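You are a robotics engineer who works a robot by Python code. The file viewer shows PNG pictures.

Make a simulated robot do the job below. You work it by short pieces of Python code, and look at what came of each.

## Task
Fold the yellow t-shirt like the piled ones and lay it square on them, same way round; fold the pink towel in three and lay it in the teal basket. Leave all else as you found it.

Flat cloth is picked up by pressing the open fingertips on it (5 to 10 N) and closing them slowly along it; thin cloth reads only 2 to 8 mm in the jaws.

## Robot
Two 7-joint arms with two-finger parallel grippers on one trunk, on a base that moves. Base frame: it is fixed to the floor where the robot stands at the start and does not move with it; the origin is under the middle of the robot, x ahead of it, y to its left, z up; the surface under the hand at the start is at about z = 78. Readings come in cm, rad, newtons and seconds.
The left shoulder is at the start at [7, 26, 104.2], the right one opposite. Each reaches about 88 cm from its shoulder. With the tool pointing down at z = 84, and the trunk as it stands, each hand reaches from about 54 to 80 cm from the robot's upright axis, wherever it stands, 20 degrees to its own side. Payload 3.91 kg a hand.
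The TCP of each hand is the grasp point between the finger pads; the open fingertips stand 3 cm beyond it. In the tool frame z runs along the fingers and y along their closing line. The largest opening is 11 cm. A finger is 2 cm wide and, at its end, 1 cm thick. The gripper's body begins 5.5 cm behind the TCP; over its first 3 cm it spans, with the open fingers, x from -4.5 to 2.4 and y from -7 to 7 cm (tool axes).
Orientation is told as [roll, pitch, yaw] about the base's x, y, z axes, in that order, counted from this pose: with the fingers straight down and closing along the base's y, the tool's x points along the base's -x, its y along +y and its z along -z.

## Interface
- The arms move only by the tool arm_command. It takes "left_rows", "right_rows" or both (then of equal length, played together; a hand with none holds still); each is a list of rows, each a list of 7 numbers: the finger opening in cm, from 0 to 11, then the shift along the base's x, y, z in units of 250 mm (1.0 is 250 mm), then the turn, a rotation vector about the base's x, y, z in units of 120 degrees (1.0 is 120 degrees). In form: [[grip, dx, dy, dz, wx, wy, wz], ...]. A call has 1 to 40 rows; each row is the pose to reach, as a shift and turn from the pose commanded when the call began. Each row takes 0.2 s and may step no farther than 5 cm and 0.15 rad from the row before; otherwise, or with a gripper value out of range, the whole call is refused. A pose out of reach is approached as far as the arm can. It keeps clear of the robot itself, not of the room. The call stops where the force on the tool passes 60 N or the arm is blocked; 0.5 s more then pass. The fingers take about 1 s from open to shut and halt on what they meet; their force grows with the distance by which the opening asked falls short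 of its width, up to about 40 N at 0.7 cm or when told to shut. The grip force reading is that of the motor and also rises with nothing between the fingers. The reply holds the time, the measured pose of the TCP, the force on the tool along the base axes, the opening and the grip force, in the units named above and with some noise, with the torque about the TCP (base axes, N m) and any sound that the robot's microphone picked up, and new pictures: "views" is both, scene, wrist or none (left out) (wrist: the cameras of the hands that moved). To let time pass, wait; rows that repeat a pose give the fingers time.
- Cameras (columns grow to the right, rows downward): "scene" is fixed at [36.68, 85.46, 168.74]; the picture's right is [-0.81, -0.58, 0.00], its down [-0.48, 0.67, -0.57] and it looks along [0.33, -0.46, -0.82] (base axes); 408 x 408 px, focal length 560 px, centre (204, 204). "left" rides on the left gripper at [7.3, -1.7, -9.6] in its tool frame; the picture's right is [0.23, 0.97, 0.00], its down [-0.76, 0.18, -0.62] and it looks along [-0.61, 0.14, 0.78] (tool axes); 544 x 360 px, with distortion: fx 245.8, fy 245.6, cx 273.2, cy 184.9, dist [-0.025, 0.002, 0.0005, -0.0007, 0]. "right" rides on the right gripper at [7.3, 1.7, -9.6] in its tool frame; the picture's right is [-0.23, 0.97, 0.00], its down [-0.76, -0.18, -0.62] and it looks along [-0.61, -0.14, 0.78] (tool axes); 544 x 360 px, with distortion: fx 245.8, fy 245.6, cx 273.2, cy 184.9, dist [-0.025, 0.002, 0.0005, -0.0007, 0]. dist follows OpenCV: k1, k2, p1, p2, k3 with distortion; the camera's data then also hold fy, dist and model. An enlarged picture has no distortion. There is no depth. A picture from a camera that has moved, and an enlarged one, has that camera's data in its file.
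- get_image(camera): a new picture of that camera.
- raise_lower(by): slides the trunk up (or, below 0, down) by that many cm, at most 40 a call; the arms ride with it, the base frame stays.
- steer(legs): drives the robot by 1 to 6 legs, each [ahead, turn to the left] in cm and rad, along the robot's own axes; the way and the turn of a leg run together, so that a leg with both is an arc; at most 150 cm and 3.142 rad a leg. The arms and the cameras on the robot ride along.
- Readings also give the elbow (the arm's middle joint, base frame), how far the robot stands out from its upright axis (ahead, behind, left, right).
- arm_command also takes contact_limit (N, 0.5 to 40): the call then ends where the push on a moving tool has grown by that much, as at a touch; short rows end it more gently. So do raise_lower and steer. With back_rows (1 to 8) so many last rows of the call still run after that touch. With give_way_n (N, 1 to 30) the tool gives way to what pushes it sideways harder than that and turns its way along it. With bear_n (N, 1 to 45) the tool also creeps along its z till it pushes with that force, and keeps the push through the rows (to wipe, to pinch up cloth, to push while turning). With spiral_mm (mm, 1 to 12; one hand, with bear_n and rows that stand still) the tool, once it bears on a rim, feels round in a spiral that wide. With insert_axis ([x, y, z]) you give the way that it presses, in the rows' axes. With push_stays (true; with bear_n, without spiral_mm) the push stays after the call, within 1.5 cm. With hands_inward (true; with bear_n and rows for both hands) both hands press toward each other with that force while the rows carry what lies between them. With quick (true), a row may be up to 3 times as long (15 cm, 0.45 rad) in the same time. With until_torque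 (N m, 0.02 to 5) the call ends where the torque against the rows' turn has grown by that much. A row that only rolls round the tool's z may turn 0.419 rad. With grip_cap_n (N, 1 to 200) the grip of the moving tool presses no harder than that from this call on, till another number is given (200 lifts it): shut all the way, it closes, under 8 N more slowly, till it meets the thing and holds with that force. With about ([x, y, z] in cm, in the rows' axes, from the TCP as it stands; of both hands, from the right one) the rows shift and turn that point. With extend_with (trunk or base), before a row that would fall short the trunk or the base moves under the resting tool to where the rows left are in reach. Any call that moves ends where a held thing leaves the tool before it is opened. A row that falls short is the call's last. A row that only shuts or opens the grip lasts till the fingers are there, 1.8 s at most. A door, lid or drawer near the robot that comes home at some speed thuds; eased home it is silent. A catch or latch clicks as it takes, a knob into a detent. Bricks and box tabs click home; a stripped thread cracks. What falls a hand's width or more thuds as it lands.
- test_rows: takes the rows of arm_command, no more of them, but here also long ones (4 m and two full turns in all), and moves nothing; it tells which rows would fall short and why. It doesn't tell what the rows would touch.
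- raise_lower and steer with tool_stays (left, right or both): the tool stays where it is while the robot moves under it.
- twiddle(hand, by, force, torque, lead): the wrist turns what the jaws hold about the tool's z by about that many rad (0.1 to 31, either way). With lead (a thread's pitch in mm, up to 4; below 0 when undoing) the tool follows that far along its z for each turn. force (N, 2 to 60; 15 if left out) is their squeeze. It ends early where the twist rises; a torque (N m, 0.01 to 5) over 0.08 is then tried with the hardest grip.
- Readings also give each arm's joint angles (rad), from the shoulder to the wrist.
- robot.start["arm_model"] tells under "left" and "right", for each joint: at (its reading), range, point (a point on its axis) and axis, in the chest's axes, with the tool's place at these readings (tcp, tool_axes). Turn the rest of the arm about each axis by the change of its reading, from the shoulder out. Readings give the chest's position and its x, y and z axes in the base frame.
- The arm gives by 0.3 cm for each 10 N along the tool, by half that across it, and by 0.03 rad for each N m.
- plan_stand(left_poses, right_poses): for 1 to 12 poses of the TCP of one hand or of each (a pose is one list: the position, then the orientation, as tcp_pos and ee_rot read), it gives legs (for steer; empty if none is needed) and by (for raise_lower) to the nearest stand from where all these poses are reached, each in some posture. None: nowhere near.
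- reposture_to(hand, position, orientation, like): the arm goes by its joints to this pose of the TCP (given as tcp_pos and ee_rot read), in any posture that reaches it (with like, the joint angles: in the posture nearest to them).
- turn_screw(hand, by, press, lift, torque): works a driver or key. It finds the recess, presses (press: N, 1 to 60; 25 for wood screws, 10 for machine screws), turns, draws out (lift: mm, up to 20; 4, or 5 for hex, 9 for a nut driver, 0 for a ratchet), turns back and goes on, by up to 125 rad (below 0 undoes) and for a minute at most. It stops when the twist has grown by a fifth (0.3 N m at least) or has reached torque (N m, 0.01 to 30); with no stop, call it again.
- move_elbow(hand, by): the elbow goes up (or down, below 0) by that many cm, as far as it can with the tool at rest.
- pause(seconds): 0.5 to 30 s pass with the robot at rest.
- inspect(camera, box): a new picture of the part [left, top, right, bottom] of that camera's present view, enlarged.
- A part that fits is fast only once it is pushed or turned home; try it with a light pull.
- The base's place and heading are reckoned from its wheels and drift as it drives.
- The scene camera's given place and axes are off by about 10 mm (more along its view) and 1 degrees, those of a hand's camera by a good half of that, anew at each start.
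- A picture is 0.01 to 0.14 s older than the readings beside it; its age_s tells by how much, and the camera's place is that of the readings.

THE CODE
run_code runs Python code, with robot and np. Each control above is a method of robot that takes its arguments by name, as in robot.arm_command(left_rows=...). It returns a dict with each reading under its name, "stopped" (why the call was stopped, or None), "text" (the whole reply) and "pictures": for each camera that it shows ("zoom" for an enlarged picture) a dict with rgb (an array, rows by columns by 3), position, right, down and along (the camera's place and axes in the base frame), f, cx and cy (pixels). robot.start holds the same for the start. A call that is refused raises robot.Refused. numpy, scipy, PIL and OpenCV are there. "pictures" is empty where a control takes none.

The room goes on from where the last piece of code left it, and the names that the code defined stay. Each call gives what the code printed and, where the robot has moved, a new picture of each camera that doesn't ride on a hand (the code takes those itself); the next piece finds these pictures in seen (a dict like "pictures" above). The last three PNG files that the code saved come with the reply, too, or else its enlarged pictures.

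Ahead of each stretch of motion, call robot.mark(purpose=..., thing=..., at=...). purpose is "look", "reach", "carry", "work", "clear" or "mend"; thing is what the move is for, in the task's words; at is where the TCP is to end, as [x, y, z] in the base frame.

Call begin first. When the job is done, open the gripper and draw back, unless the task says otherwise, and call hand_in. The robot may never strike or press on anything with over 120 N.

Request:
begin()

```text
The code runs in /workdir/runs/start0.
t: 0.0
left_tcp_pos: [52.32, 36.96, 97.76]
left_ee_rot: [0.0, 0.0, 0.0]
left_force: [0.0, 0.0, 0.0]
left_wrist_torque: [0.0, 0.0, 0.0]
left_opening: 11.02
left_grip_force: 0.1
left_joint angles: [2.412, 0.644, -2.351, 1.679, -1.306, 0.614, 2.428]
left_elbow: [29.7, 47.0, 126.3]
right_tcp_pos: [45.71, -0.75, 102.29]
right_ee_rot: [0.0, 0.0, 0.0]
right_force: [0.0, 0.0, 0.0]
right_wrist_torque: [0.0, 0.0, 0.0]
right_opening: 11.02
right_grip_force: 0.0
right_joint angles: [2.644, -0.112, -2.346, 1.731, -0.469, 0.922, -2.763]
right_elbow: [26.8, -19.6, 136.0]
trunk travel left (down, up): [-55.2, 38.8]
robot x, y, heading: [-0.01, -0.22, 0.003]
stands out: [58.0, 28.0, 55.0, 32.0]
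chest position: [0.02, 0.02, 104.23]
chest axes: [[1.0, 0.0, -0.0002], [0.0, 1.0, -0.0002], [0.0002, 0.0002, 1.0]]
at 0 s; pictures: scene
```

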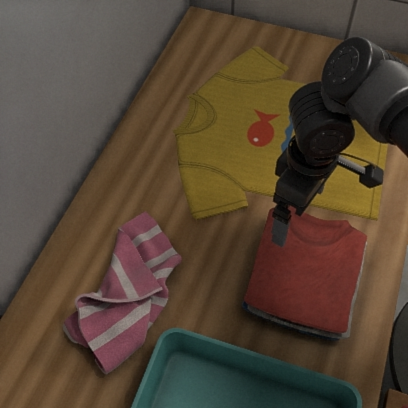

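```python
import numpy as np, cv2
from PIL import Image
print(robot.start.keys())
print(robot.start['arm_model'])
print(robot.start['text'])
ims={}
for c in ['scene','left','right']:
    r=robot.get_image(camera=c)
    p=r['pictures'][c]
    ims[c]=p
    print(c,{k:v for k,v in p.items() if k!='rgb'})
    im=Image.fromarray(p['rgb'])
    im=im.resize((im.width*2,im.height*2),Image.LANCZOS)
    im.save(f'{c}0.png')
```

```text
dict_keys(['stopped', 'text', 't', 'left_tcp_pos', 'left_ee_rot', 'left_force', 'left_wrist_torque', 'left_opening', 'left_grip_force', 'left_joint angles', 'left_elbow', 'right_tcp_pos', 'right_ee_rot', 'right_force', 'right_wrist_torque', 'right_opening', 'right_grip_force', 'right_joint angles', 'right_elbow', 'trunk travel left (down, up)', 'robot x, y, heading', 'stands out', 'chest position', 'chest axes', 'pictures', 'arm_model'])
{'left': {'at': [2.41152, 0.64403, -2.35113, 1.67883, -1.30498, 0.61436, 2.4274], 'range': [[-1.15192, 2.96706], [-0.40143, 2.56563], [-2.56563, 2.56563], [0.03491, 2.51327], [-1.46608, 1.46608], [-2.00713, 2.00713], [-3.00197, 3.00197]], 'point': [[6.98, 18.76, 0.01], [6.98, 26.0, 0.01], [13.04, 32.81, 6.78], [29.67, 46.95, 22.1], [48.91, 34.0, 18.91], [52.29, 36.93, 12.57], [52.29, 36.93, 7.07]], 'axis': [[0.0, -1.0, -0.0002], [-0.7453, -0.0001, 0.6668], [-0.5332, -0.6004, -0.5961], [0.2479, 0.5627, -0.7886], [-0.6173, -0.5356, -0.5763], [-0.6553, 0.7554, -0.0002], [0.0001, 0.0003, 1.0]], 'slides': [False, False, False, False, False, False, False], 'tcp': [52.28, 36.92, -6.43], 'tool_axes': [[-1.0, -0.0004, 0.0001], [-0.0004, 1.0, -0.0003], [-0.0001, -0.0003, -1.0]]}, 'right': {'at': [2.6433, -0.11153, -2.34555, 1.73154, -0.46967, 0.92206, -2.76216], 'range': [[-1.15192, 2.96706], [-0.40143, 2.56563], [-2.56563,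 2.56563], [0.03491, 2.51327], [-1.46608, 1.46608], [-2.00713, 2.00713], [-3.00197, 3.00197]], 'point': [[6.98, -18.8, 0.01], [6.98, -26.03, 0.0], [12.37, -24.77, 9.91], [26.74, -19.62, 31.79], [39.92, -3.07, 21.76], [45.66, -0.79, 17.08], [45.66, -0.79, 11.58]], 'axis': [[0.0, -1.0, -0.0002], [0.8785, 0.0001, -0.4778], [0.4748, 0.1112, 0.873], [-0.665, 0.6951, 0.2731], [0.561, 0.2235, 0.7971], [-0.3698, 0.9291, -0.0002], [0.0004, 0.0, -1.0]], 'slides': [False, False, False, False, False, False, False], 'tcp': [45.67, -0.79, -1.92], 'tool_axes': [[-1.0, 0.0007, -0.0004], [0.0007, 1.0, 0.0], [0.0004, 0.0, -1.0]]}}
t: 0.0
left_tcp_pos: [52.32, 36.96, 97.76]
left_ee_rot: [0.0, 0.0, 0.0]
left_force: [0.0, 0.0, 0.0]
left_wrist_torque: [0.0, 0.0, 0.0]
left_opening: 11.02
left_grip_force: 0.1
left_joint angles: [2.412, 0.644, -2.351, 1.679, -1.306, 0.614, 2.428]
left_elbow: [29.7, 47.0, 126.3]
right_tcp_pos: [45.71, -0.75, 102.29]
right_ee_rot: [0.0, 0.0, 0.0]
right_force: [0.0, 0.0, 0.0]
right_wrist_torque: [0.0, 0.0, 0.0]
right_opening: 11.02
right_grip_force: 0.0
right_joint angles: [2.644, -0.112, -2.346, 1.731, -0.469, 0.922, -2.763]
right_elbow: [26.8, -19.6, 136.0]
trunk travel left (down, up): [-55.2, 38.8]
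robot x, y, heading: [-0.01, -0.22, 0.003]
stands out: [58.0, 28.0, 55.0, 32.0]
chest position: [0.02, 0.02, 104.23]
chest axes: [[1.0, 0.0, -0.0002], [0.0, 1.0, -0.0002], [0.0002, 0.0002, 1.0]]
scene {'position': array([ 36.68,  85.46, 168.74]), 'right': array([-0.8132, -0.5819,  0.    ]), 'down': array([-0.4782,  0.6683, -0.5698]), 'along': array([ 0.3316, -0.4634, -0.8218]), 'f': 560.5, 'cx': 204.0, 'cy': 204.0, 'age_s': 0.047}
left {'position': array([ 44.9 ,  35.26, 107.34]), 'right': array([-2.280e-01,  9.737e-01,  2.000e-04]), 'down': array([0.763 , 0.1785, 0.6213]), 'along': array([ 0.6049,  0.1417, -0.7836]), 'f': 245.8, 'cx': 273.2, 'cy': 184.9, 'fy': 245.6, 'dist': array([-0.025 ,  0.002 ,  0.0005, -0.0007,  0.    ]), 'model': 'radial', 'age_s': 0.021}
right {'position': array([ 38.48,   0.87, 111.84]), 'right': array([ 2.276e-01,  9.738e-01, -5.000e-04]), 'down': array([ 0.7628, -0.178 ,  0.6217]), 'along': array([ 0.6053, -0.1419, -0.7833]), 'f': 245.8, 'cx': 273.2, 'cy': 184.9, 'fy': 245.6, 'dist': array([-0.025 ,  0.002 ,  0.0005, -0.0007,  0.    ]), 'model': 'radial', 'age_s': 0.031}
at 0 s; pictures: scene0.png, left0.png, right0.png
```

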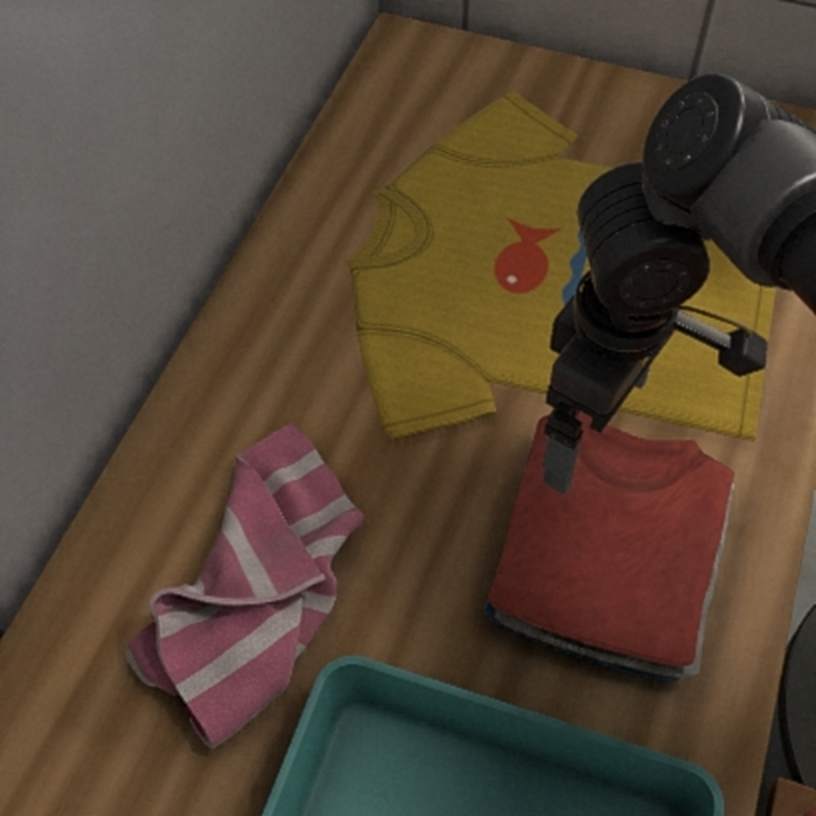

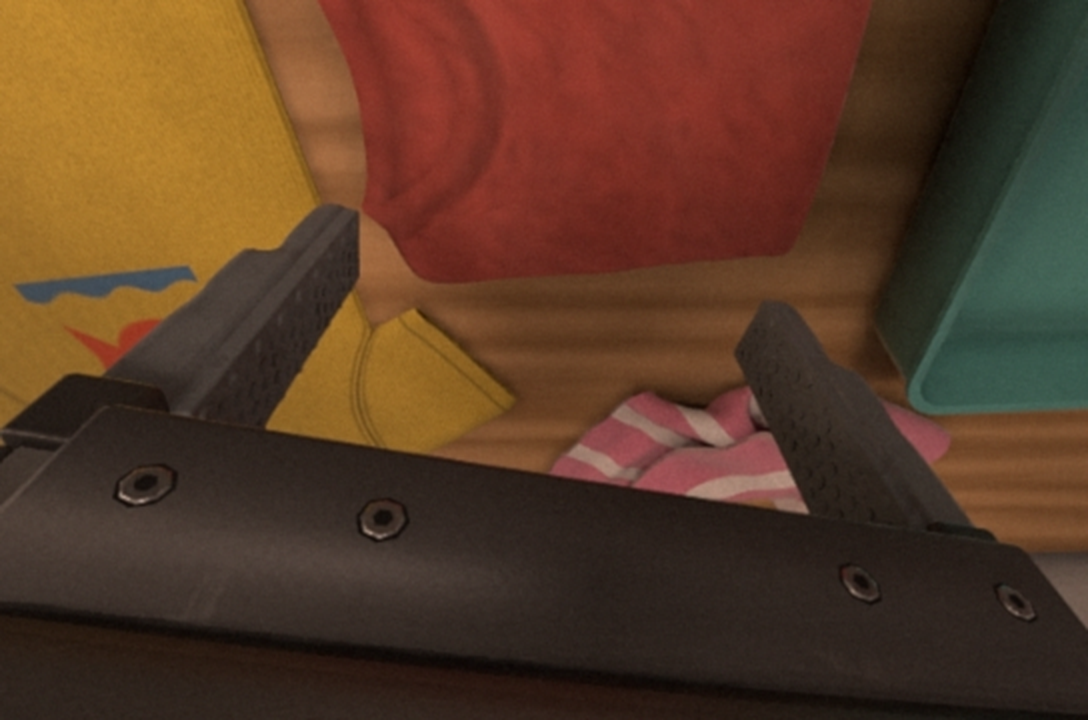

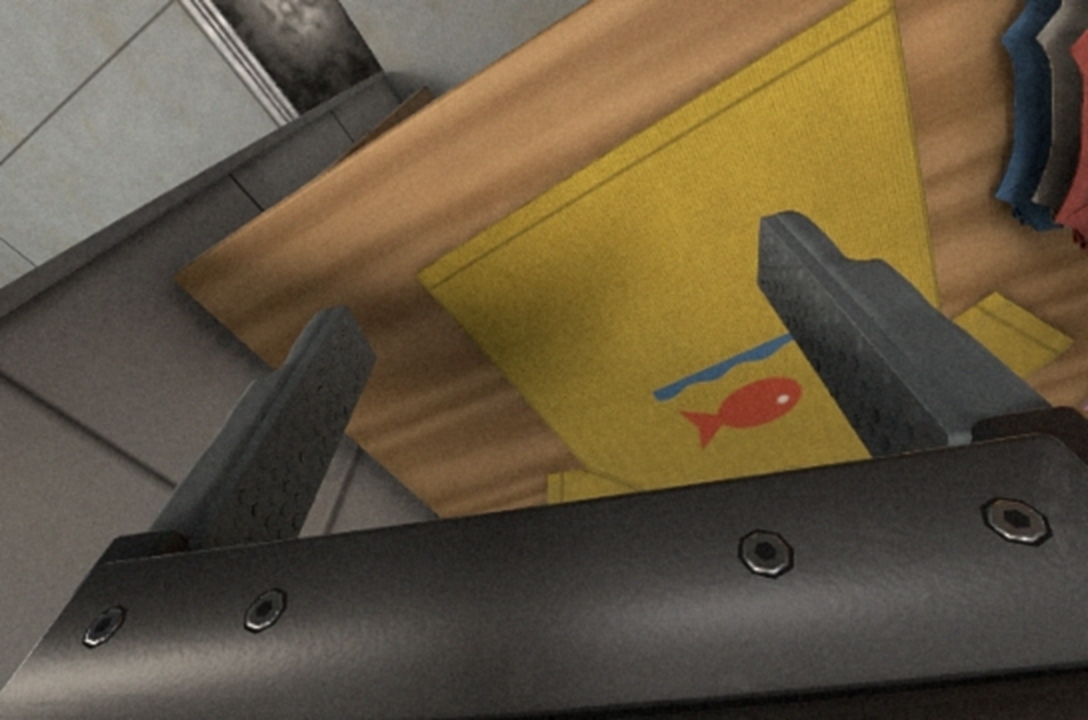

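```python
def proj(p,P):
    P=np.asarray(P,float); d=P-p['position']
    x=d@p['right']; y=d@p['down']; z=d@p['along']
    z=np.where(z>1e-3,z,np.nan)
    x=x/z;y=y/z
    if 'dist' in p and p['dist'] is not None:
        k1,k2,p1,p2,k3=p['dist']; r2=x*x+y*y
        rad=1+k1*r2+k2*r2*r2+k3*r2**3
        x,y=x*rad+2*p1*x*y+p2*(r2+2*x*x), y*rad+p1*(r2+2*y*y)+2*p2*x*y
    return np.stack([p['cx']+p['f']*x,p['cy']+p.get('fy',p['f'])*y],-1)
def ray(p,u,v):
    x=(u-p['cx'])/p['f']; y=(v-p['cy'])/p.get('fy',p['f'])
    if 'dist' in p and p['dist'] is not None:
        K=np.array([[p['f'],0,p['cx']],[0,p.get('fy',p['f']),p['cy']],[0,0,1]])
        x,y=cv2.undistortPoints(np.array([[[u,v]]],float),K,np.array(p['dist']))[0,0]
    d=x*p['right']+y*p['down']+p['along']
    return d/np.linalg.norm(d)
def bp(p,u,v,z=78):
    d=ray(p,u,v); t=(z-p['position'][2])/d[2]
    return p['position']+t*d
def tri(obs):
    A=np.zeros((3,3));b=np.zeros(3)
    for p,u,v in obs:
        d=ray(p,u,v);M=np.eye(3)-np.outer(d,d);A+=M;b+=M@p['position']
    X=np.linalg.solve(A,b)
    return X,[np.round(proj(p,X)-[u,v],1) for p,u,v in obs]
def top(p,xr=(30,105),yr=(-35,85),z=78,s=9,grid=5,name=None,gain=1.3):
    # up = +x, left = +y
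    H=int((xr[1]-xr[0])*s);W=int((yr[1]-yr[0])*s)
    X=xr[1]-(np.arange(H)+.5)/s; Y=yr[1]-(np.arange(W)+.5)/s
    XX,YY=np.meshgrid(X,Y,indexing='ij')
    uv=proj(p,np.stack([XX,YY,np.full_like(XX,z)],-1))
    uv=np.nan_to_num(uv,nan=-100).astype(np.float32)-0.5
    im=cv2.remap(np.ascontiguousarray(p['rgb']),uv[...,0],uv[...,1],cv2.INTER_CUBIC)
    im=np.clip(im*gain,0,255).astype(np.uint8)
    if grid:
        ov=im.copy()
        for x in range(int(np.ceil(xr[0]/grid))*grid,int(xr[1])+1,grid):
            r=int((xr[1]-x)*s); cv2.line(ov,(0,r),(W,r),(255,255,255),1)
        for y in range(int(np.ceil(yr[0]/grid))*grid,int(yr[1])+1,grid):
            c=int((yr[1]-y)*s); cv2.line(ov,(c,0),(c,H),(255,255,255),1)
        im=cv2.addWeighted(ov,.25,im,.75,0)
        for x in range(int(np.ceil(xr[0]/grid))*grid,int(xr[1])+1,grid):
            r=int((xr[1]-x)*s); cv2.putText(im,str(x),(2,r+4),0,.4,(0,255,255),1)
        for y in range(int(np.ceil(yr[0]/grid))*grid,int(yr[1])+1,grid):
            c=int((yr[1]-y)*s); cv2.putText(im,str(y),(c-8,H-4),0,.4,(0,255,255),1)
    if name: Image.fromarray(im).save(name)
    return im
for c in ims: top(ims[c],name=f'top_{c}.png',xr=(25,105))
```

```text
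at 0 s; pictures: top_scene.png, top_left.png, top_right.png
```

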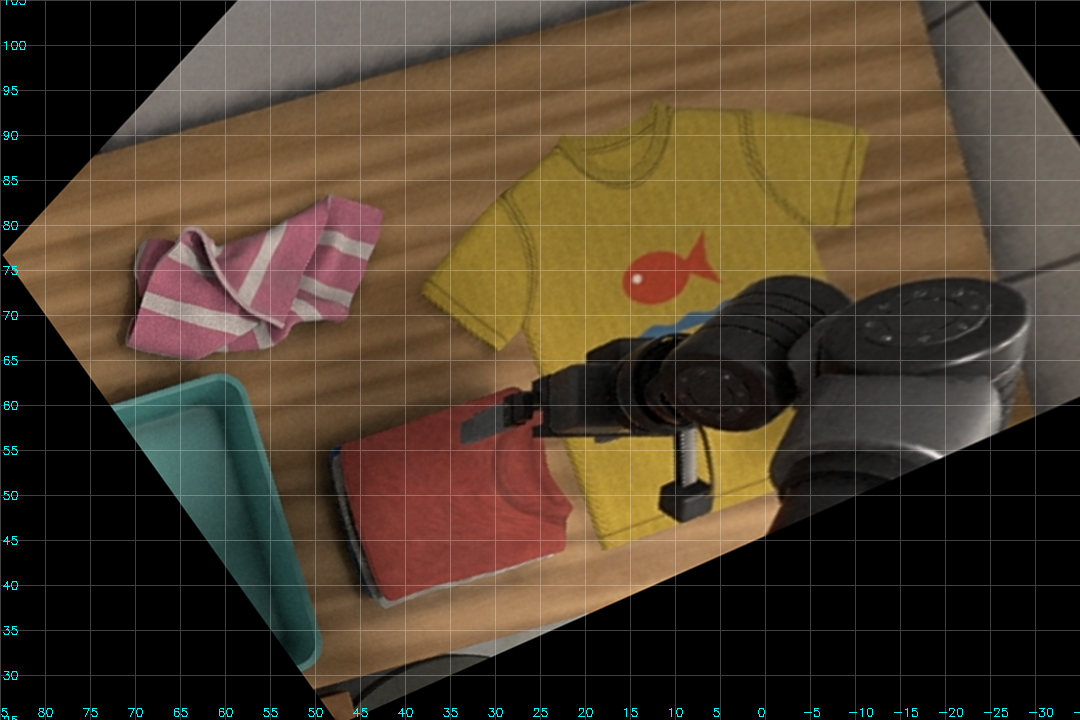

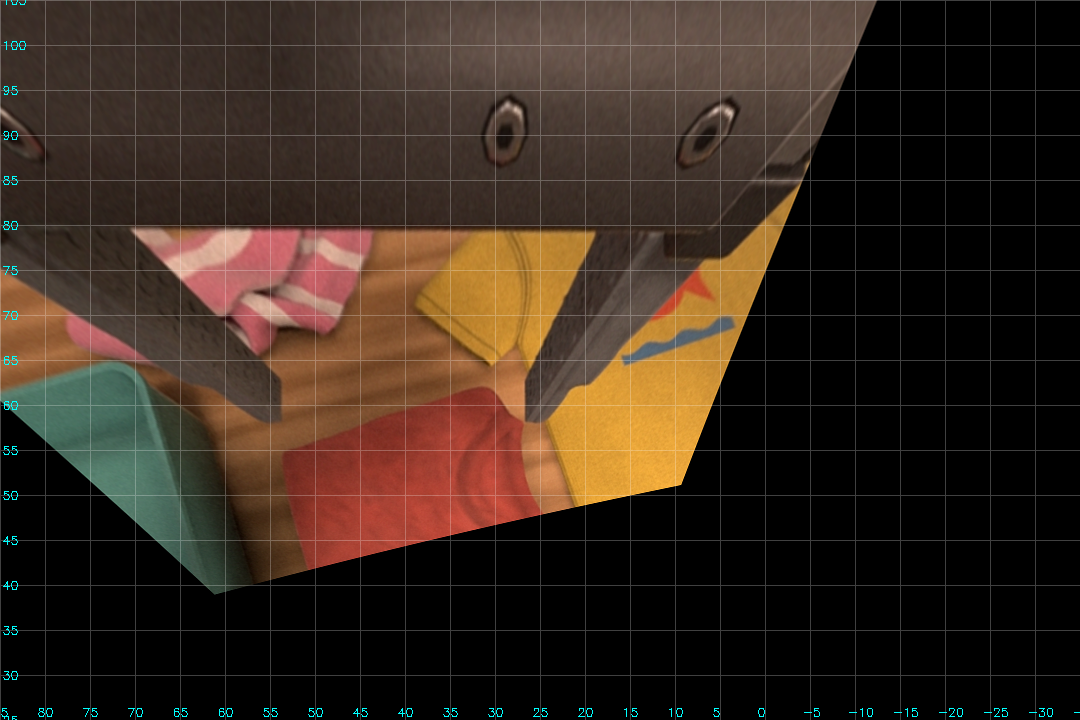

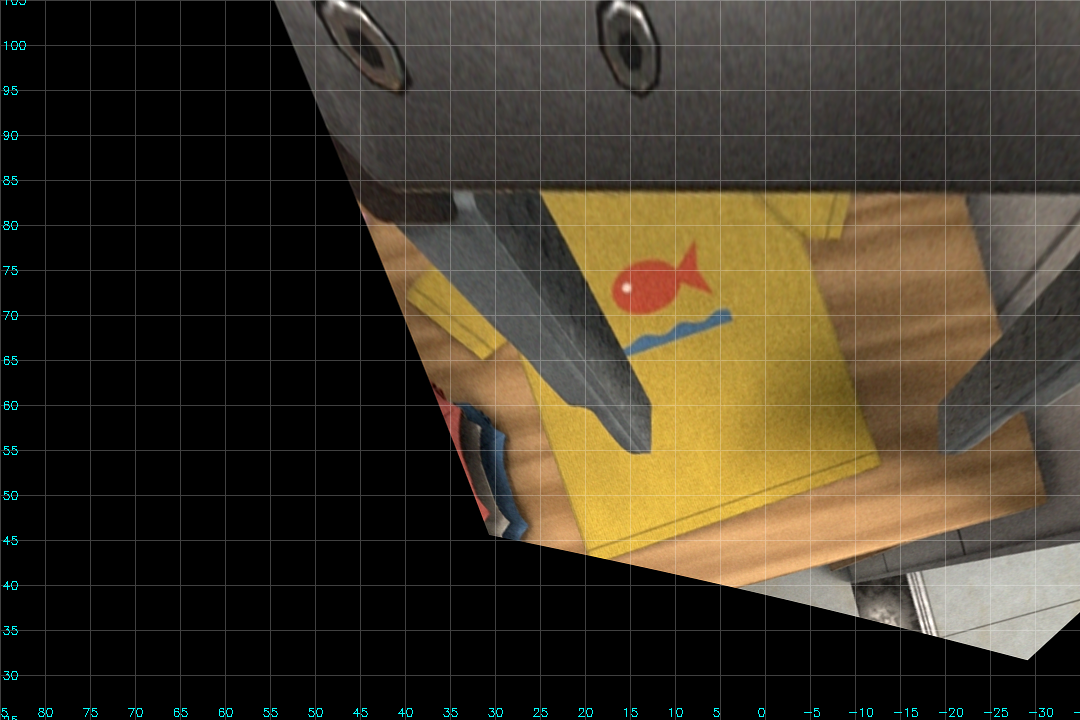

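```python
def zoom(c,box,name=None,gain=1.4,scale=None):
    r=robot.inspect(camera=c,box=box); p=r['pictures']['zoom']
    im=Image.fromarray(np.clip(p['rgb']*gain,0,255).astype(np.uint8))
    if scale: im=im.resize((int(im.width*scale),int(im.height*scale)),Image.LANCZOS)
    if name: im.save(name)
    return p
zp=zoom('scene',[232,195,382,345],'z_pile.png',scale=2)
print(zp['rgb'].shape,{k:v for k,v in zp.items() if k!='rgb'})
zt=zoom('scene',[40,205,215,380],'z_towel.png',scale=2)
zr=zoom('right',[424,0,544,140],'z_r.png',scale=2)
```

```text
(408, 408, 3) {'position': array([ 36.68,  85.46, 168.74]), 'right': array([-0.8132, -0.5819,  0.    ]), 'down': array([-0.4782,  0.6683, -0.5698]), 'along': array([ 0.3316, -0.4634, -0.8218]), 'f': 1524.5, 'cx': -76.2, 'cy': 24.5, 'age_s': 0.047}
at 0 s; pictures: z_pile.png, z_towel.png, z_r.png
```

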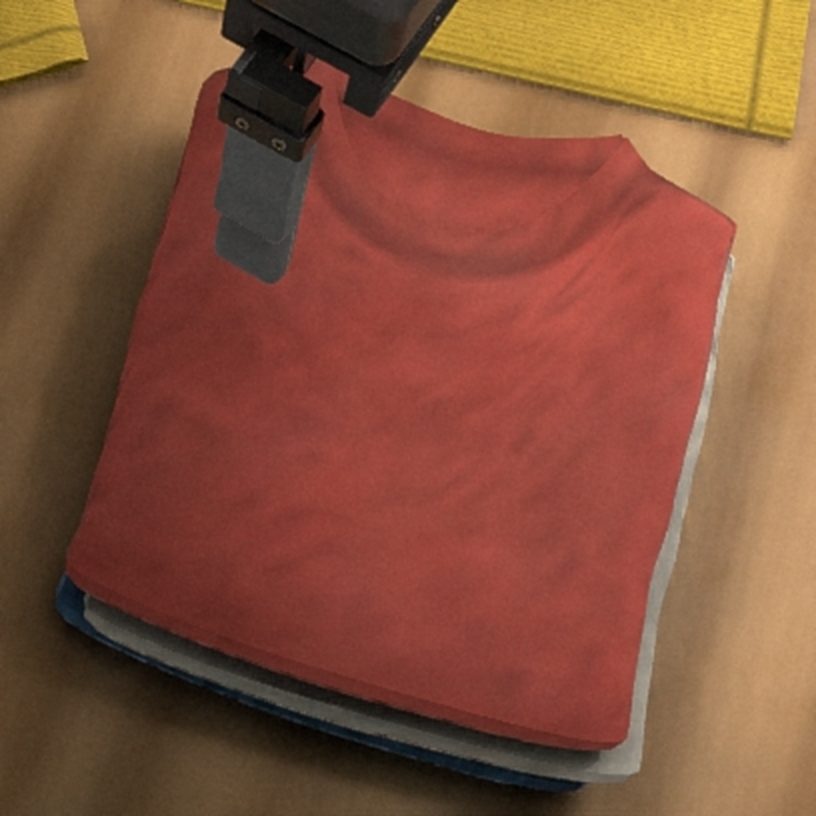

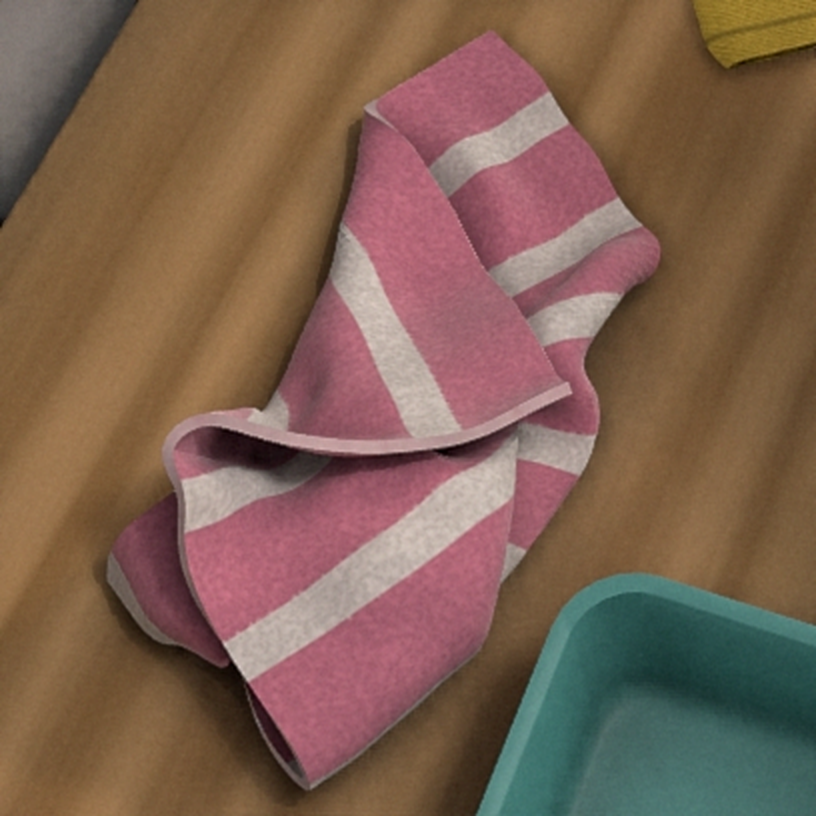

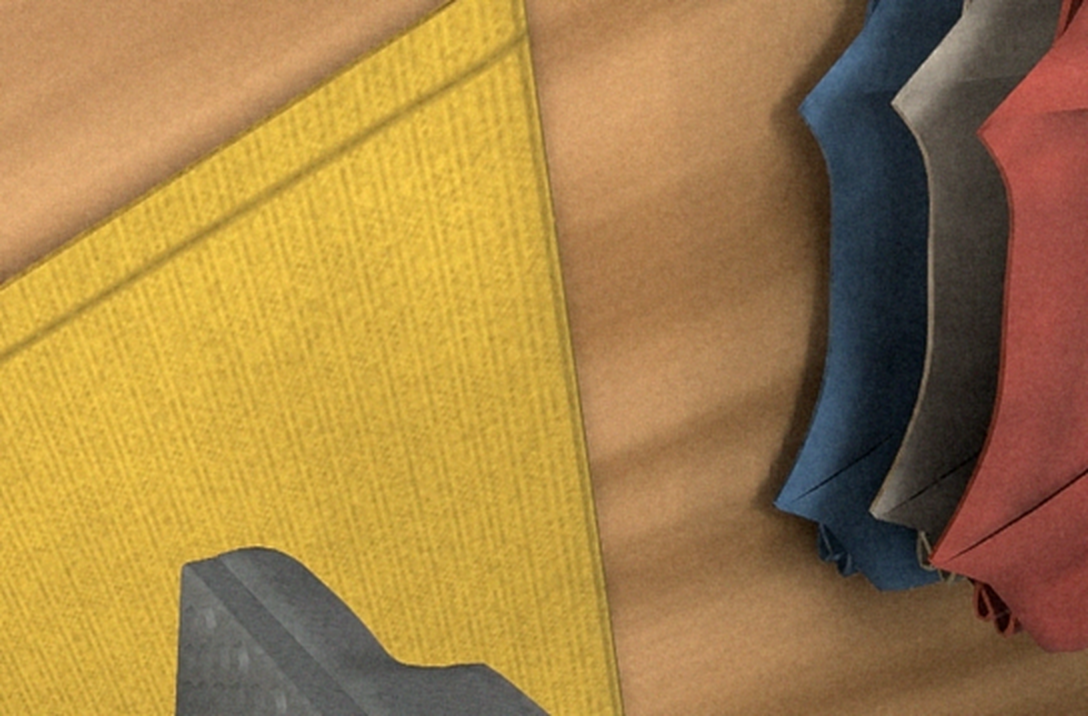

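```python
z1=zoom('scene',[160,30,310,180],'z1.png',scale=2)
z2=zoom('scene',[288,288,408,408],'z2.png',scale=2,gain=2)
z3=zoom('right',[0,0,272,180],'z3.png',scale=2)
```

```text
at 0 s; pictures: z1.png, z2.png, z3.png
```

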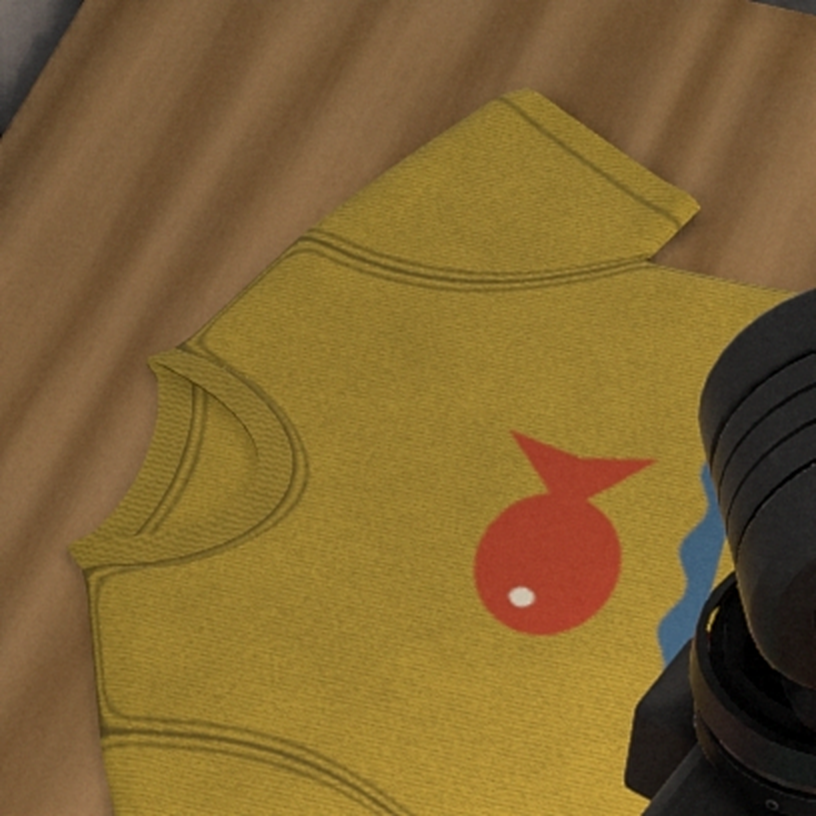

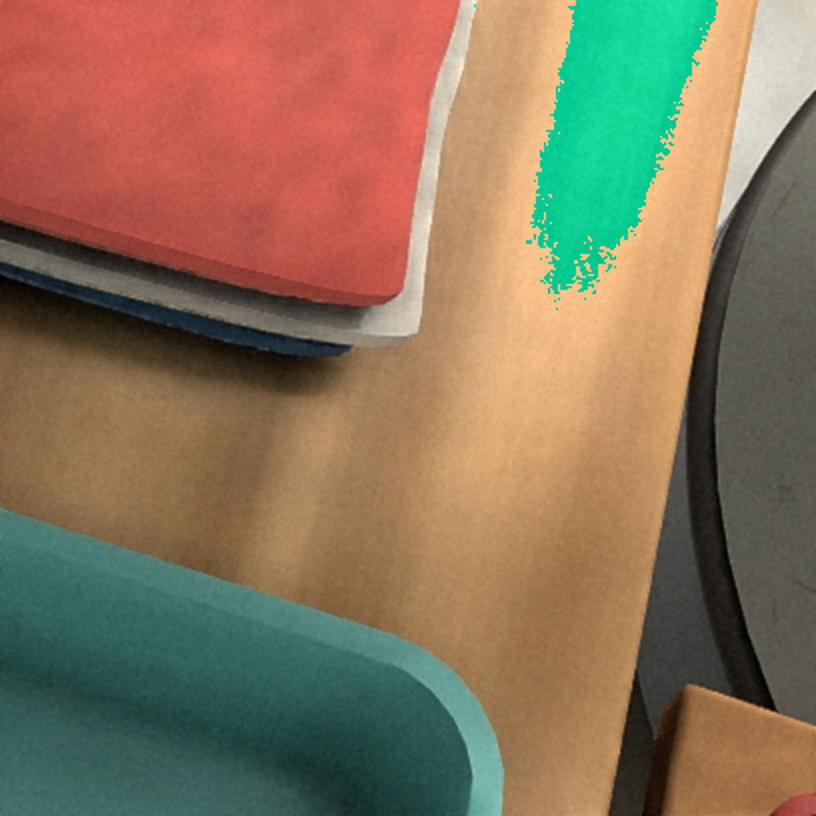

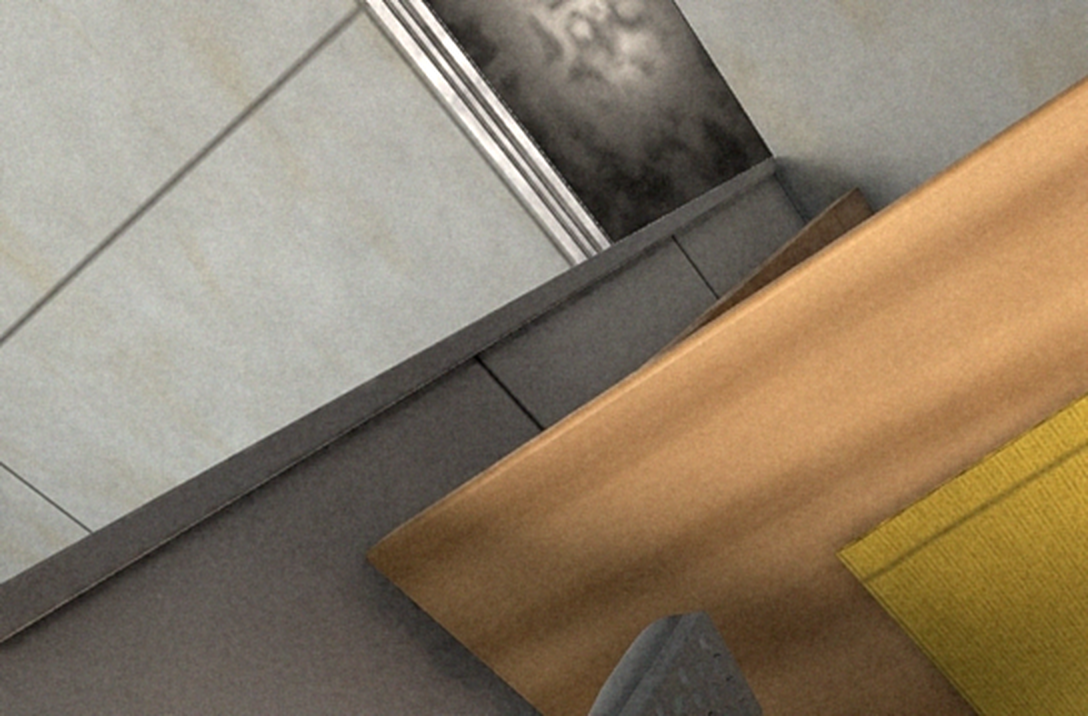

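```python
def zoom(c,box,name=None,gain=1.4,scale=2):
    r=robot.inspect(camera=c,box=box); p=r['pictures']['zoom']
    im=Image.fromarray(np.clip(p['rgb'].astype(float)*gain,0,255).astype(np.uint8))
    if scale: im=im.resize((int(im.width*scale),int(im.height*scale)),Image.LANCZOS)
    if name: im.save(name)
    return p
np.set_printoptions(precision=2,suppress=True,linewidth=150)
S,L,R=ims['scene'],ims['left'],ims['right']
print('wall foot',bp(z3,775/2,158/2,0),'leg foot',bp(z3,857/2,188/2,0),bp(z3,873/2,212/2,0))
print('thresh',bp(z3,675/2,0,0),bp(z3,430/2,0,0))
print('table corner',bp(z3,368/2,555/2,78),bp(z3,1088/2,75/2,78))
for z in (0,20,30,45,60,70):
    print(z,'round',[bp(z2,u/2,v/2,z) for u,v in [(815,90),(690,400),(740,700)]],'brown',bp(z2,688/2,686/2,z),bp(z2,815/2,728/2,z),bp(z2,665/2,815/2,z))
# common points
print('sleeve tip',tri([(L,515/2,402/2),(R,1072/2,343/2)]),tri([(L,515/2,402/2),(R,1072/2,343/2),(S,391/2,438/2)]))
print('sleeve low',tri([(L,414/2,309/2),(R,997/2,292/2)]),tri([(L,414/2,309/2),(R,997/2,292/2),(S,496/2,412/2)]))
print('wave',tri([(L,15/2,285/2),(R,653/2,391/2)]))
print('tail',tri([(L,63/2,325/2),(R,680/2,411/2)]),tri([(L,63/2,325/2),(R,680/2,411/2),(S,560/2,229/2)]))
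print('hem L',tri([(R,890/2,-5/2),(S,755/2,439/2)]))
zl=zoom('left',[130,0,450,212],'zl.png')
```

```text
wall foot [ 44.14 -33.36   0.  ] leg foot [ 48.56 -26.19   0.  ] [ 51.02 -25.38   0.  ]
thresh [ 30.21 -37.04   0.  ] [ 24.97 -59.46   0.  ]
table corner [ 49.11 -31.21  78.  ] [40.35  0.43 78.  ]
0 round [array([ 28.04, -17.01,   0.  ]), array([26.32,  0.71,  0.  ]), array([18.73, 11.97,  0.  ])] brown [20.84 12.73  0.  ] [15.56 11.18  0.  ] [19.29 18.38  0.  ]
20 round [array([29.07, -4.87, 20.  ]), array([27.55, 10.76, 20.  ]), array([20.86, 20.68, 20.  ])] brown [22.72 21.35 20.  ] [18.06 19.99 20.  ] [21.35 26.33 20.  ]
30 round [array([29.58,  1.2 , 30.  ]), array([28.17, 15.78, 30.  ]), array([21.92, 25.03, 30.  ])] brown [23.65 25.66 30.  ] [19.32 24.39 30.  ] [22.38 30.31 30.  ]
45 round [array([30.35, 10.31, 45.  ]), array([29.09, 23.31, 45.  ]), array([23.52, 31.57, 45.  ])] brown [25.06 32.13 45.  ] [21.19 30.99 45.  ] [23.92 36.27 45.  ]
60 round [array([31.11, 19.42, 60.  ]), array([30.01, 30.85, 60.  ]), array([25.11, 38.1 , 60.  ])] brown [26.47 38.59 60.  ] [23.07 37.6  60.  ] [25.47 42.23 60.  ]
70 round [array([31.63, 25.5 , 70.  ]), array([30.62, 35.87, 70.  ]), array([26.18, 42.46, 70.  ])] brown [27.41 42.9  70.  ] [24.32 42.   70.  ] [26.5  46.21 70.  ]
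sleeve tip (array([71.02, 38.78, 78.71]), [array([-0.4,  1.5]), array([-0.2, -1.4])]) (array([71.59, 38.82, 78.61]), [array([-0.8,  3.6]), array([-1.8,  0.9]), array([2. , 3.3])])
sleeve low (array([64.  , 30.5 , 78.99]), [array([-0.5,  1.6]), array([-0.1, -1.5])]) (array([64.72, 30.53, 78.79]), [array([-0.3,  5.2]), array([-2.3,  1.9]), array([3.2, 3.9])])
wave (array([68.6 ,  3.61, 78.36]), [array([-0.6,  1.7]), array([-0.2, -1.3])])
tail (array([71.41,  5.8 , 78.5 ]), [array([-0.7,  2. ]), array([-0.2, -1.6])]) (array([72.52,  5.48, 78.06]), [array([1.9, 6. ]), array([-2.1,  1.3]), array([3. , 3.6])])
hem L (array([43.32, 18.76, 79.28]), [array([-0.7,  5.3]), array([2.2, 1.4])])
at 0 s; pictures: zl.png
```

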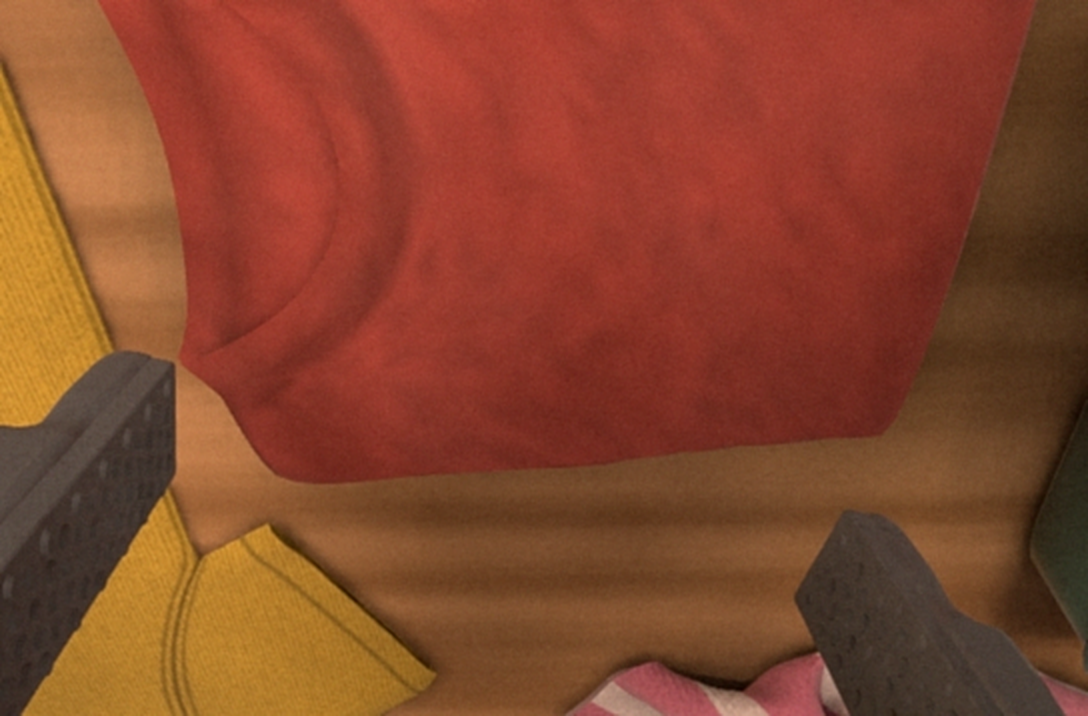

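```python
from scipy.spatial.transform import Rotation as Rot, Slerp
from scipy.optimize import least_squares
AM=robot.start['arm_model']
R0=np.diag([-1.,1,-1])
def fk(h,q):
    m=AM[h]; Rm=np.eye(3); t=np.zeros(3); pts=[];axs=[]
    for i in range(7):
        a=np.array(m['axis'][i]);a=a/np.linalg.norm(a);p=np.array(m['point'][i])
        pts.append(Rm@p+t);axs.append(Rm@a)
        th=q[i]-m['at'][i]
        K=np.array([[0,-a[2],a[1]],[a[2],0,-a[0]],[-a[1],a[0],0]])
        Ri=np.eye(3)+np.sin(th)*K+(1-np.cos(th))*K@K
        t=Rm@(p-Ri@p)+t; Rm=Rm@Ri
    return Rm@np.array(m['tcp'])+t, Rm@np.array(m['tool_axes']).T, np.array(pts), np.array(axs)
for h in ('left','right'):
    p,Rr,pts,axs=fk(h,AM[h]['at']); print(h,p,np.linalg.norm(np.diff(pts,axis=0),axis=1))
    p,Rr,pts,axs=fk(h,np.zeros(7)); print(p,Rr,pts,axs,sep='\n')
r=robot.test_rows(left_rows=[[5,(75-52.3)/25,(26-37)/25,(81-97.8)/25,0,0,18/120]],right_rows=[[5,(40-45.7)/25,(12+0.75)/25,(81-102.3)/25,0,0,18/120]])
print(r)
r=robot.plan_stand(left_poses=[[84,25,81,0,0,0.31]],right_poses=[[47.5,12.5,81,0,0,0.31]]);print(r)
```

```text
left [52.28 36.92 -6.43] [ 7.24 11.35 26.67 23.41  7.76  5.5 ]
[  6.98  26.01 -87.79]
[[-1.  0.  0.]
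 [ 0.  1.  0.]
 [-0.  0. -1.]]
[[  6.98  18.76   0.01]
 [  6.98  26.     0.01]
 [  6.98  25.99 -11.34]
 [ 10.09  26.   -37.83]
 [  6.99  26.01 -61.03]
 [  6.99  26.01 -68.79]
 [  6.99  26.01 -74.29]]
[[ 0. -1. -0.]
 [ 1.  0.  0.]
 [-0. -0.  1.]
 [-0. -1. -0.]
 [ 1. -0.  0.]
 [-0. -1. -0.]
 [-0. -0.  1.]]
right [45.67 -0.79 -1.92] [ 7.23 11.35 26.68 23.41  7.75  5.5 ]
[  7.   -26.01 -87.79]
[[-1.  0.  0.]
 [ 0.  1.  0.]
 [-0.  0. -1.]]
[[  6.98 -18.8    0.01]
 [  6.98 -26.03   0.02]
 [  6.98 -26.03 -11.34]
 [ 10.08 -26.02 -37.83]
 [  6.99 -26.02 -61.04]
 [  6.99 -26.01 -68.79]
 [  7.   -26.01 -74.29]]
[[ 0. -1. -0.]
 [-1.  0. -0.]
 [ 0.  0. -1.]
 [-0. -1. -0.]
 [-1.  0. -0.]
 [-0. -1. -0.]
 [ 0.  0. -1.]]
{'stopped': None, 'text': "left hand would fall short: row 1 (row 1: joint 3 at its end (1 is at the shoulder); short by 5.5 cm and 0.07 rad; another posture of the arm reaches the last pose; with extend_with the robot looks for a place from which the rows are in reach)\nright hand would fall short: row 1 (row 1: the arm would meet the robot's body; short by 1.2 cm and 0.017 rad; another posture of the arm reaches the last pose; with extend_with the robot looks for a place from which the rows are in reach)", 'left hand would fall short': 'row 1 (row 1: joint 3 at its end (1 is at the shoulder); short by 5.5 cm and 0.07 rad; another posture of the arm reaches the last pose; with extend_with the robot looks for a place from which the rows are in reach)', 'right hand would fall short': "row 1 (row 1: the arm would meet the robot's body; short by 1.2 cm and 0.017 rad; another posture of the arm reaches the last pose; with extend_with the robot looks for a place from which the rows are in reach)", 'pictures': {}}
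{'stopped': None, 'text': 'legs: [[0.0, 0.588], [27.04, 0.0], [0.0, -0.85]]\nby: 10.0', 'legs': [[0.0, 0.588], [27.04, 0.0], [0.0, -0.85]], 'by': 10.0, 'pictures': {}}
at 0 s; pictures: scene
```

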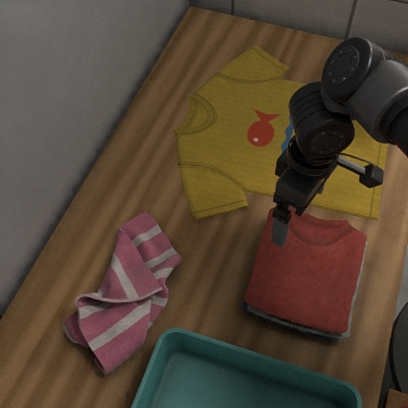

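```python
LIM={h:np.array(AM[h]['range']) for h in AM}
def Rz(a): return Rot.from_euler('z',a,degrees=True).as_matrix()
def jac(h,q):
    p,Rr,pts,axs=fk(h,q)
    J=np.zeros((6,7))
    J[:3]=np.cross(axs,p-pts).T; J[3:]=axs.T*20
    return p,Rr,pts,J
def ik(h,p,Rt,q0,it=60,marg=0.02):
    q=np.array(q0,float);lo=LIM[h][:,0]+marg;hi=LIM[h][:,1]-marg
    for k in range(it):
        pp,Rr,pts,J=jac(h,q)
        e=np.r_[p-pp,20*Rot.from_matrix(Rt@Rr.T).as_rotvec()]
        if np.linalg.norm(e)<0.02: break
        free=np.ones(7,bool)
        for _ in range(3):
            Jf=J*free
            dq=Jf.T@np.linalg.solve(Jf@Jf.T+2*np.eye(6),e)
            bad=((q<=lo+1e-6)&(dq<0))|((q>=hi-1e-6)&(dq>0))
            if not bad.any():break
            free&=~bad
        n=np.abs(dq).max()
        if n>0.3:dq*=0.3/n
        q=np.clip(q+dq,lo,hi)
    return q,np.linalg.norm(e),pts
rng=np.random.default_rng(0)
def sols(h,p,Rt,n=40):
    out=[]
    for i in range(n):
        q0=LIM[h][:,0]+rng.random(7)*(LIM[h][:,1]-LIM[h][:,0])
        q,e,pts=ik(h,np.array(p,float),Rt,q0)
        if e<0.05: out.append(np.r_[q,pts[3]])
    return np.array(sorted(out,key=lambda s:s[2]))
import time;t=time.time()
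for p in ([45,10,-23],[60,20,-23],[73,20,-23],[55,-15,-23],[45,10,-35]):
    s=sols('left',p,R0,40);print(p,len(s));print(s[::max(1,len(s)//8)])
print(time.time()-t)
```

```text
[45, 10, -23] 3
[[ 1.86  0.26 -1.85  2.   -1.27  0.17 -2.98 43.   32.75  9.92]
 [ 1.86  0.26 -1.85  2.   -1.27  0.17 -2.98 43.   32.75  9.92]
 [ 1.86  0.26 -1.85  2.   -1.27  0.17 -2.98 43.01 32.76  9.89]]
[60, 20, -23] 8
[[ 1.91  0.31 -2.13  1.43 -1.16  0.38  2.68 42.3  34.99 10.66]
 [ 1.79  0.35 -1.89  1.37 -1.38  0.25  2.59 42.87 36.17  7.06]
 [ 1.76  0.36 -1.82  1.36 -1.43  0.21  2.57 42.99 36.34  6.19]
 [ 1.75  0.36 -1.8   1.35 -1.45  0.2   2.56 43.03 36.4   5.82]
 [ 1.75  0.36 -1.8   1.35 -1.45  0.2   2.56 43.03 36.4   5.82]
 [ 1.75  0.36 -1.8   1.35 -1.45  0.2   2.56 43.03 36.41  5.82]
 [ 1.75  0.36 -1.8   1.35 -1.45  0.2   2.56 43.03 36.41  5.81]
 [ 1.75  0.36 -1.8   1.35 -1.45  0.2   2.56 43.03 36.42  5.82]]
[73, 20, -23] 10
[[  1.18  -0.08  -0.11   0.73   0.21  -1.92  -0.08  43.02  22.49 -11.4 ]
 [  1.18  -0.08  -0.1    0.73   0.17  -1.92  -0.05  43.    22.54 -11.49]
 [  1.18  -0.08  -0.07   0.74   0.11  -1.92   0.    42.97  22.62 -11.59]
 [  1.18  -0.08  -0.07   0.74   0.09  -1.92   0.02  42.97  22.63 -11.61]
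 [  1.18  -0.08  -0.05   0.74   0.03  -1.92   0.07  42.96  22.7  -11.64]
 [  1.18  -0.08  -0.04   0.74   0.02  -1.92   0.08  42.96  22.71 -11.66]
 [  1.18  -0.08  -0.03   0.74  -0.01  -1.92   0.1   42.96  22.74 -11.65]
 [  1.48  -0.18   0.     0.08   0.89  -1.55  -0.71  44.33  19.17  -0.42]
 [  1.36  -0.02   0.14   0.33  -0.88  -1.75   0.86  44.61  25.62  -5.05]
 [  1.33  -0.03   0.16   0.39  -0.85  -1.79   0.83  44.47  25.34  -5.94]]
[55, -15, -23] 0
[]
[45, 10, -35] 2
[[ 1.82  0.1  -2.31  1.92 -0.82  0.02 -2.98 44.19 27.39  7.45]
 [ 1.82  0.1  -2.3   1.92 -0.83  0.02 -2.98 44.19 27.41  7.42]]
2.969634771347046
at 0 s; pictures: none, as the robot has not moved
```

```python
import re
state=robot.start
def curpose(h,st=None):
    st=st or state
    p=np.array(st[h+'_tcp_pos'],float); e=st[h+'_ee_rot']
    return p, Rot.from_euler('xyz',e).as_matrix()
def mkrows(h,wps,g=5):
    p0,Q0=curpose(h)
    return [[g,*((np.array(p)-p0)/25),*(Rot.from_matrix(Q@Q0.T).as_rotvec()/np.radians(120))] for p,Q in wps]
def short(h,wps):
    r=robot.test_rows(**{h+'_rows':mkrows(h,wps)})
    return r['text']
t=time.time()
for dz in (0,12,25):
  for y in (25,7,-10):
    z=81-dz
    pre=[([56,30,95-dz/2],Rz(-70)),([58,25,z],Rz(-140)),([58,y,z],Rz(-140))]
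    a=short('left',pre+[([x,y,z],Rz(-140)) for x in range(56,18,-2)])
    b=short('left',pre+[([x,y,z],Rz(-140)) for x in range(60,84,1)])
    print(dz,y,'\n  near:',a[:230],'\n  far:',b[:230])
print(time.time()-t)
```

```text
0 25 
  near: left hand would fall short: row 15, 16, 17, 18, 19, 20, 21, 22 (row 15: joint 3, 4 at its end (1 is at the shoulder); short by 0.9 cm and 0.017 rad; the last pose is in reach with the trunk moved by 25.0 cm; with extend_with the r 
  far: left hand would fall short: row 16, 17, 18, 19, 20, 21, 22, 23, 24, 25, 26, 27 (row 16: joint 3 at its end (1 is at the shoulder); short by 0.8 cm and 0.0 rad; no clear posture reaches the last pose from here; it does with the bas
0 7 
  near: left hand would fall short: row 4, 5, 6, 7, 8, 9, 10, 11, 12, 13, 14, 15, 16, 17, 18, 19, 20, 21, 22 (row 4: the arm would meet the other arm; short by 0.4 cm and 0.0 rad; the last pose is in reach with the trunk moved by -20.0 cm 
  far: left hand would fall short: row 13, 14, 15, 16, 17, 18, 19, 20, 21, 22, 23, 24, 25, 26, 27 (row 13: joint 3 at its end (1 is at the shoulder); short by 0.4 cm and 0.0 rad; no clear posture reaches the last pose from here; it does 
0 -10 
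  near: left hand would fall short: row 3, 4, 5, 6, 7, 8, 9, 10, 11, 12, 13, 14, 15, 16, 17, 18, 19, 20, 21, 22 (row 3: the arm would meet the other arm; short by 15.0 cm and 0.0 rad; the last pose is in reach with the trunk moved by 25.0 
  far: left hand would fall short: row 3, 4, 5, 6, 7, 8, 9, 10, 11, 12, 13, 14, 15, 16, 17, 18, 19, 20, 21, 22, 23, 24, 25, 26, 27 (row 3: the arm would meet the other arm; short by 15.0 cm and 0.0 rad; no clear posture reaches the last 
12 25 
  near: left hand would fall short: row 18, 19, 20, 21, 22 (row 18: joint 3, 4 at its end (1 is at the shoulder); short by 2.2 cm and 0.0 rad; the last pose is in reach with the trunk moved by 10.0 cm; with extend_with the robot looks for 
  far: left hand would fall short: row 16, 17, 18, 19, 20, 21, 22, 23, 24, 25, 26, 27 (row 16: joint 3 at its end (1 is at the shoulder); short by 1.2 cm and 0.0 rad; no clear posture reaches the last pose from here; it does with the bas
12 7 
  near: left hand would fall short: row 7, 8, 9, 10, 11, 12, 13, 14, 15, 16, 17, 18, 19, 20, 21, 22 (row 7: the arm would meet the other arm; short by 1.0 cm and 0.0 rad; the last pose is in reach with the trunk moved by 5.0 cm; with exte 
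  far: left hand would fall short: row 12, 13, 14, 15, 16, 17, 18, 19, 20, 21, 22, 23, 24, 25, 26, 27 (row 12: joint 3 at its end (1 is at the shoulder); short by 0.3 cm and 0.0 rad; no clear posture reaches the last pose from here; it d
12 -10 
  near: left hand would fall short: row 3, 4, 5, 6, 7, 8, 9, 10, 11, 12, 13, 14, 15, 16, 17, 18, 19, 20, 21, 22 (row 3: the arm would meet the other arm; short by 10.0 cm and 0.0 rad; the last pose is in reach with the trunk moved by 15.0 
  far: left hand would fall short: row 3, 4, 5, 6, 7, 8, 9, 10, 11, 12, 13, 14, 15, 16, 17, 18, 19, 20, 21, 22, 23, 24, 25, 26, 27 (row 3: the arm would meet the other arm; short by 10.0 cm and 0.0 rad; no clear posture reaches the last 
25 25 
  near: every row is in reach 
  far: left hand would fall short: row 12, 13, 14, 15, 16, 17, 18, 19, 20, 21, 22, 23, 24, 25, 26, 27 (row 12: joint 3 at its end (1 is at the shoulder); short by 0.8 cm and 0.0 rad; no clear posture reaches the last pose from here; it d
25 7 
  near: every row is in reach 
  far: left hand would fall short: row 9, 10, 11, 12, 13, 14, 15, 16, 17, 18, 19, 20, 21, 22, 23, 24, 25, 26, 27 (row 9: joint 3 at its end (1 is at the shoulder); short by 1.2 cm and 0.0 rad; no clear posture reaches the last pose from 
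25 -10 
  near: left hand would fall short: row 3, 4, 5, 6, 7, 21, 22 (row 3: joint 2, 3 at its end (1 is at the shoulder); short by 6.5 cm and 0.0 rad; another posture of the arm reaches the last pose; with extend_with the robot looks for a plac 
  far: left hand would fall short: row 3, 4, 5, 6, 7, 8, 9, 10, 11, 12, 13, 14, 15, 16, 17, 18, 19, 20, 21, 22, 23, 24, 25, 26, 27 (row 3: joint 2, 3 at its end (1 is at the shoulder); short by 6.5 cm and 0.0 rad; no clear posture reache
5.524143934249878
at 0 s; pictures: scene
```

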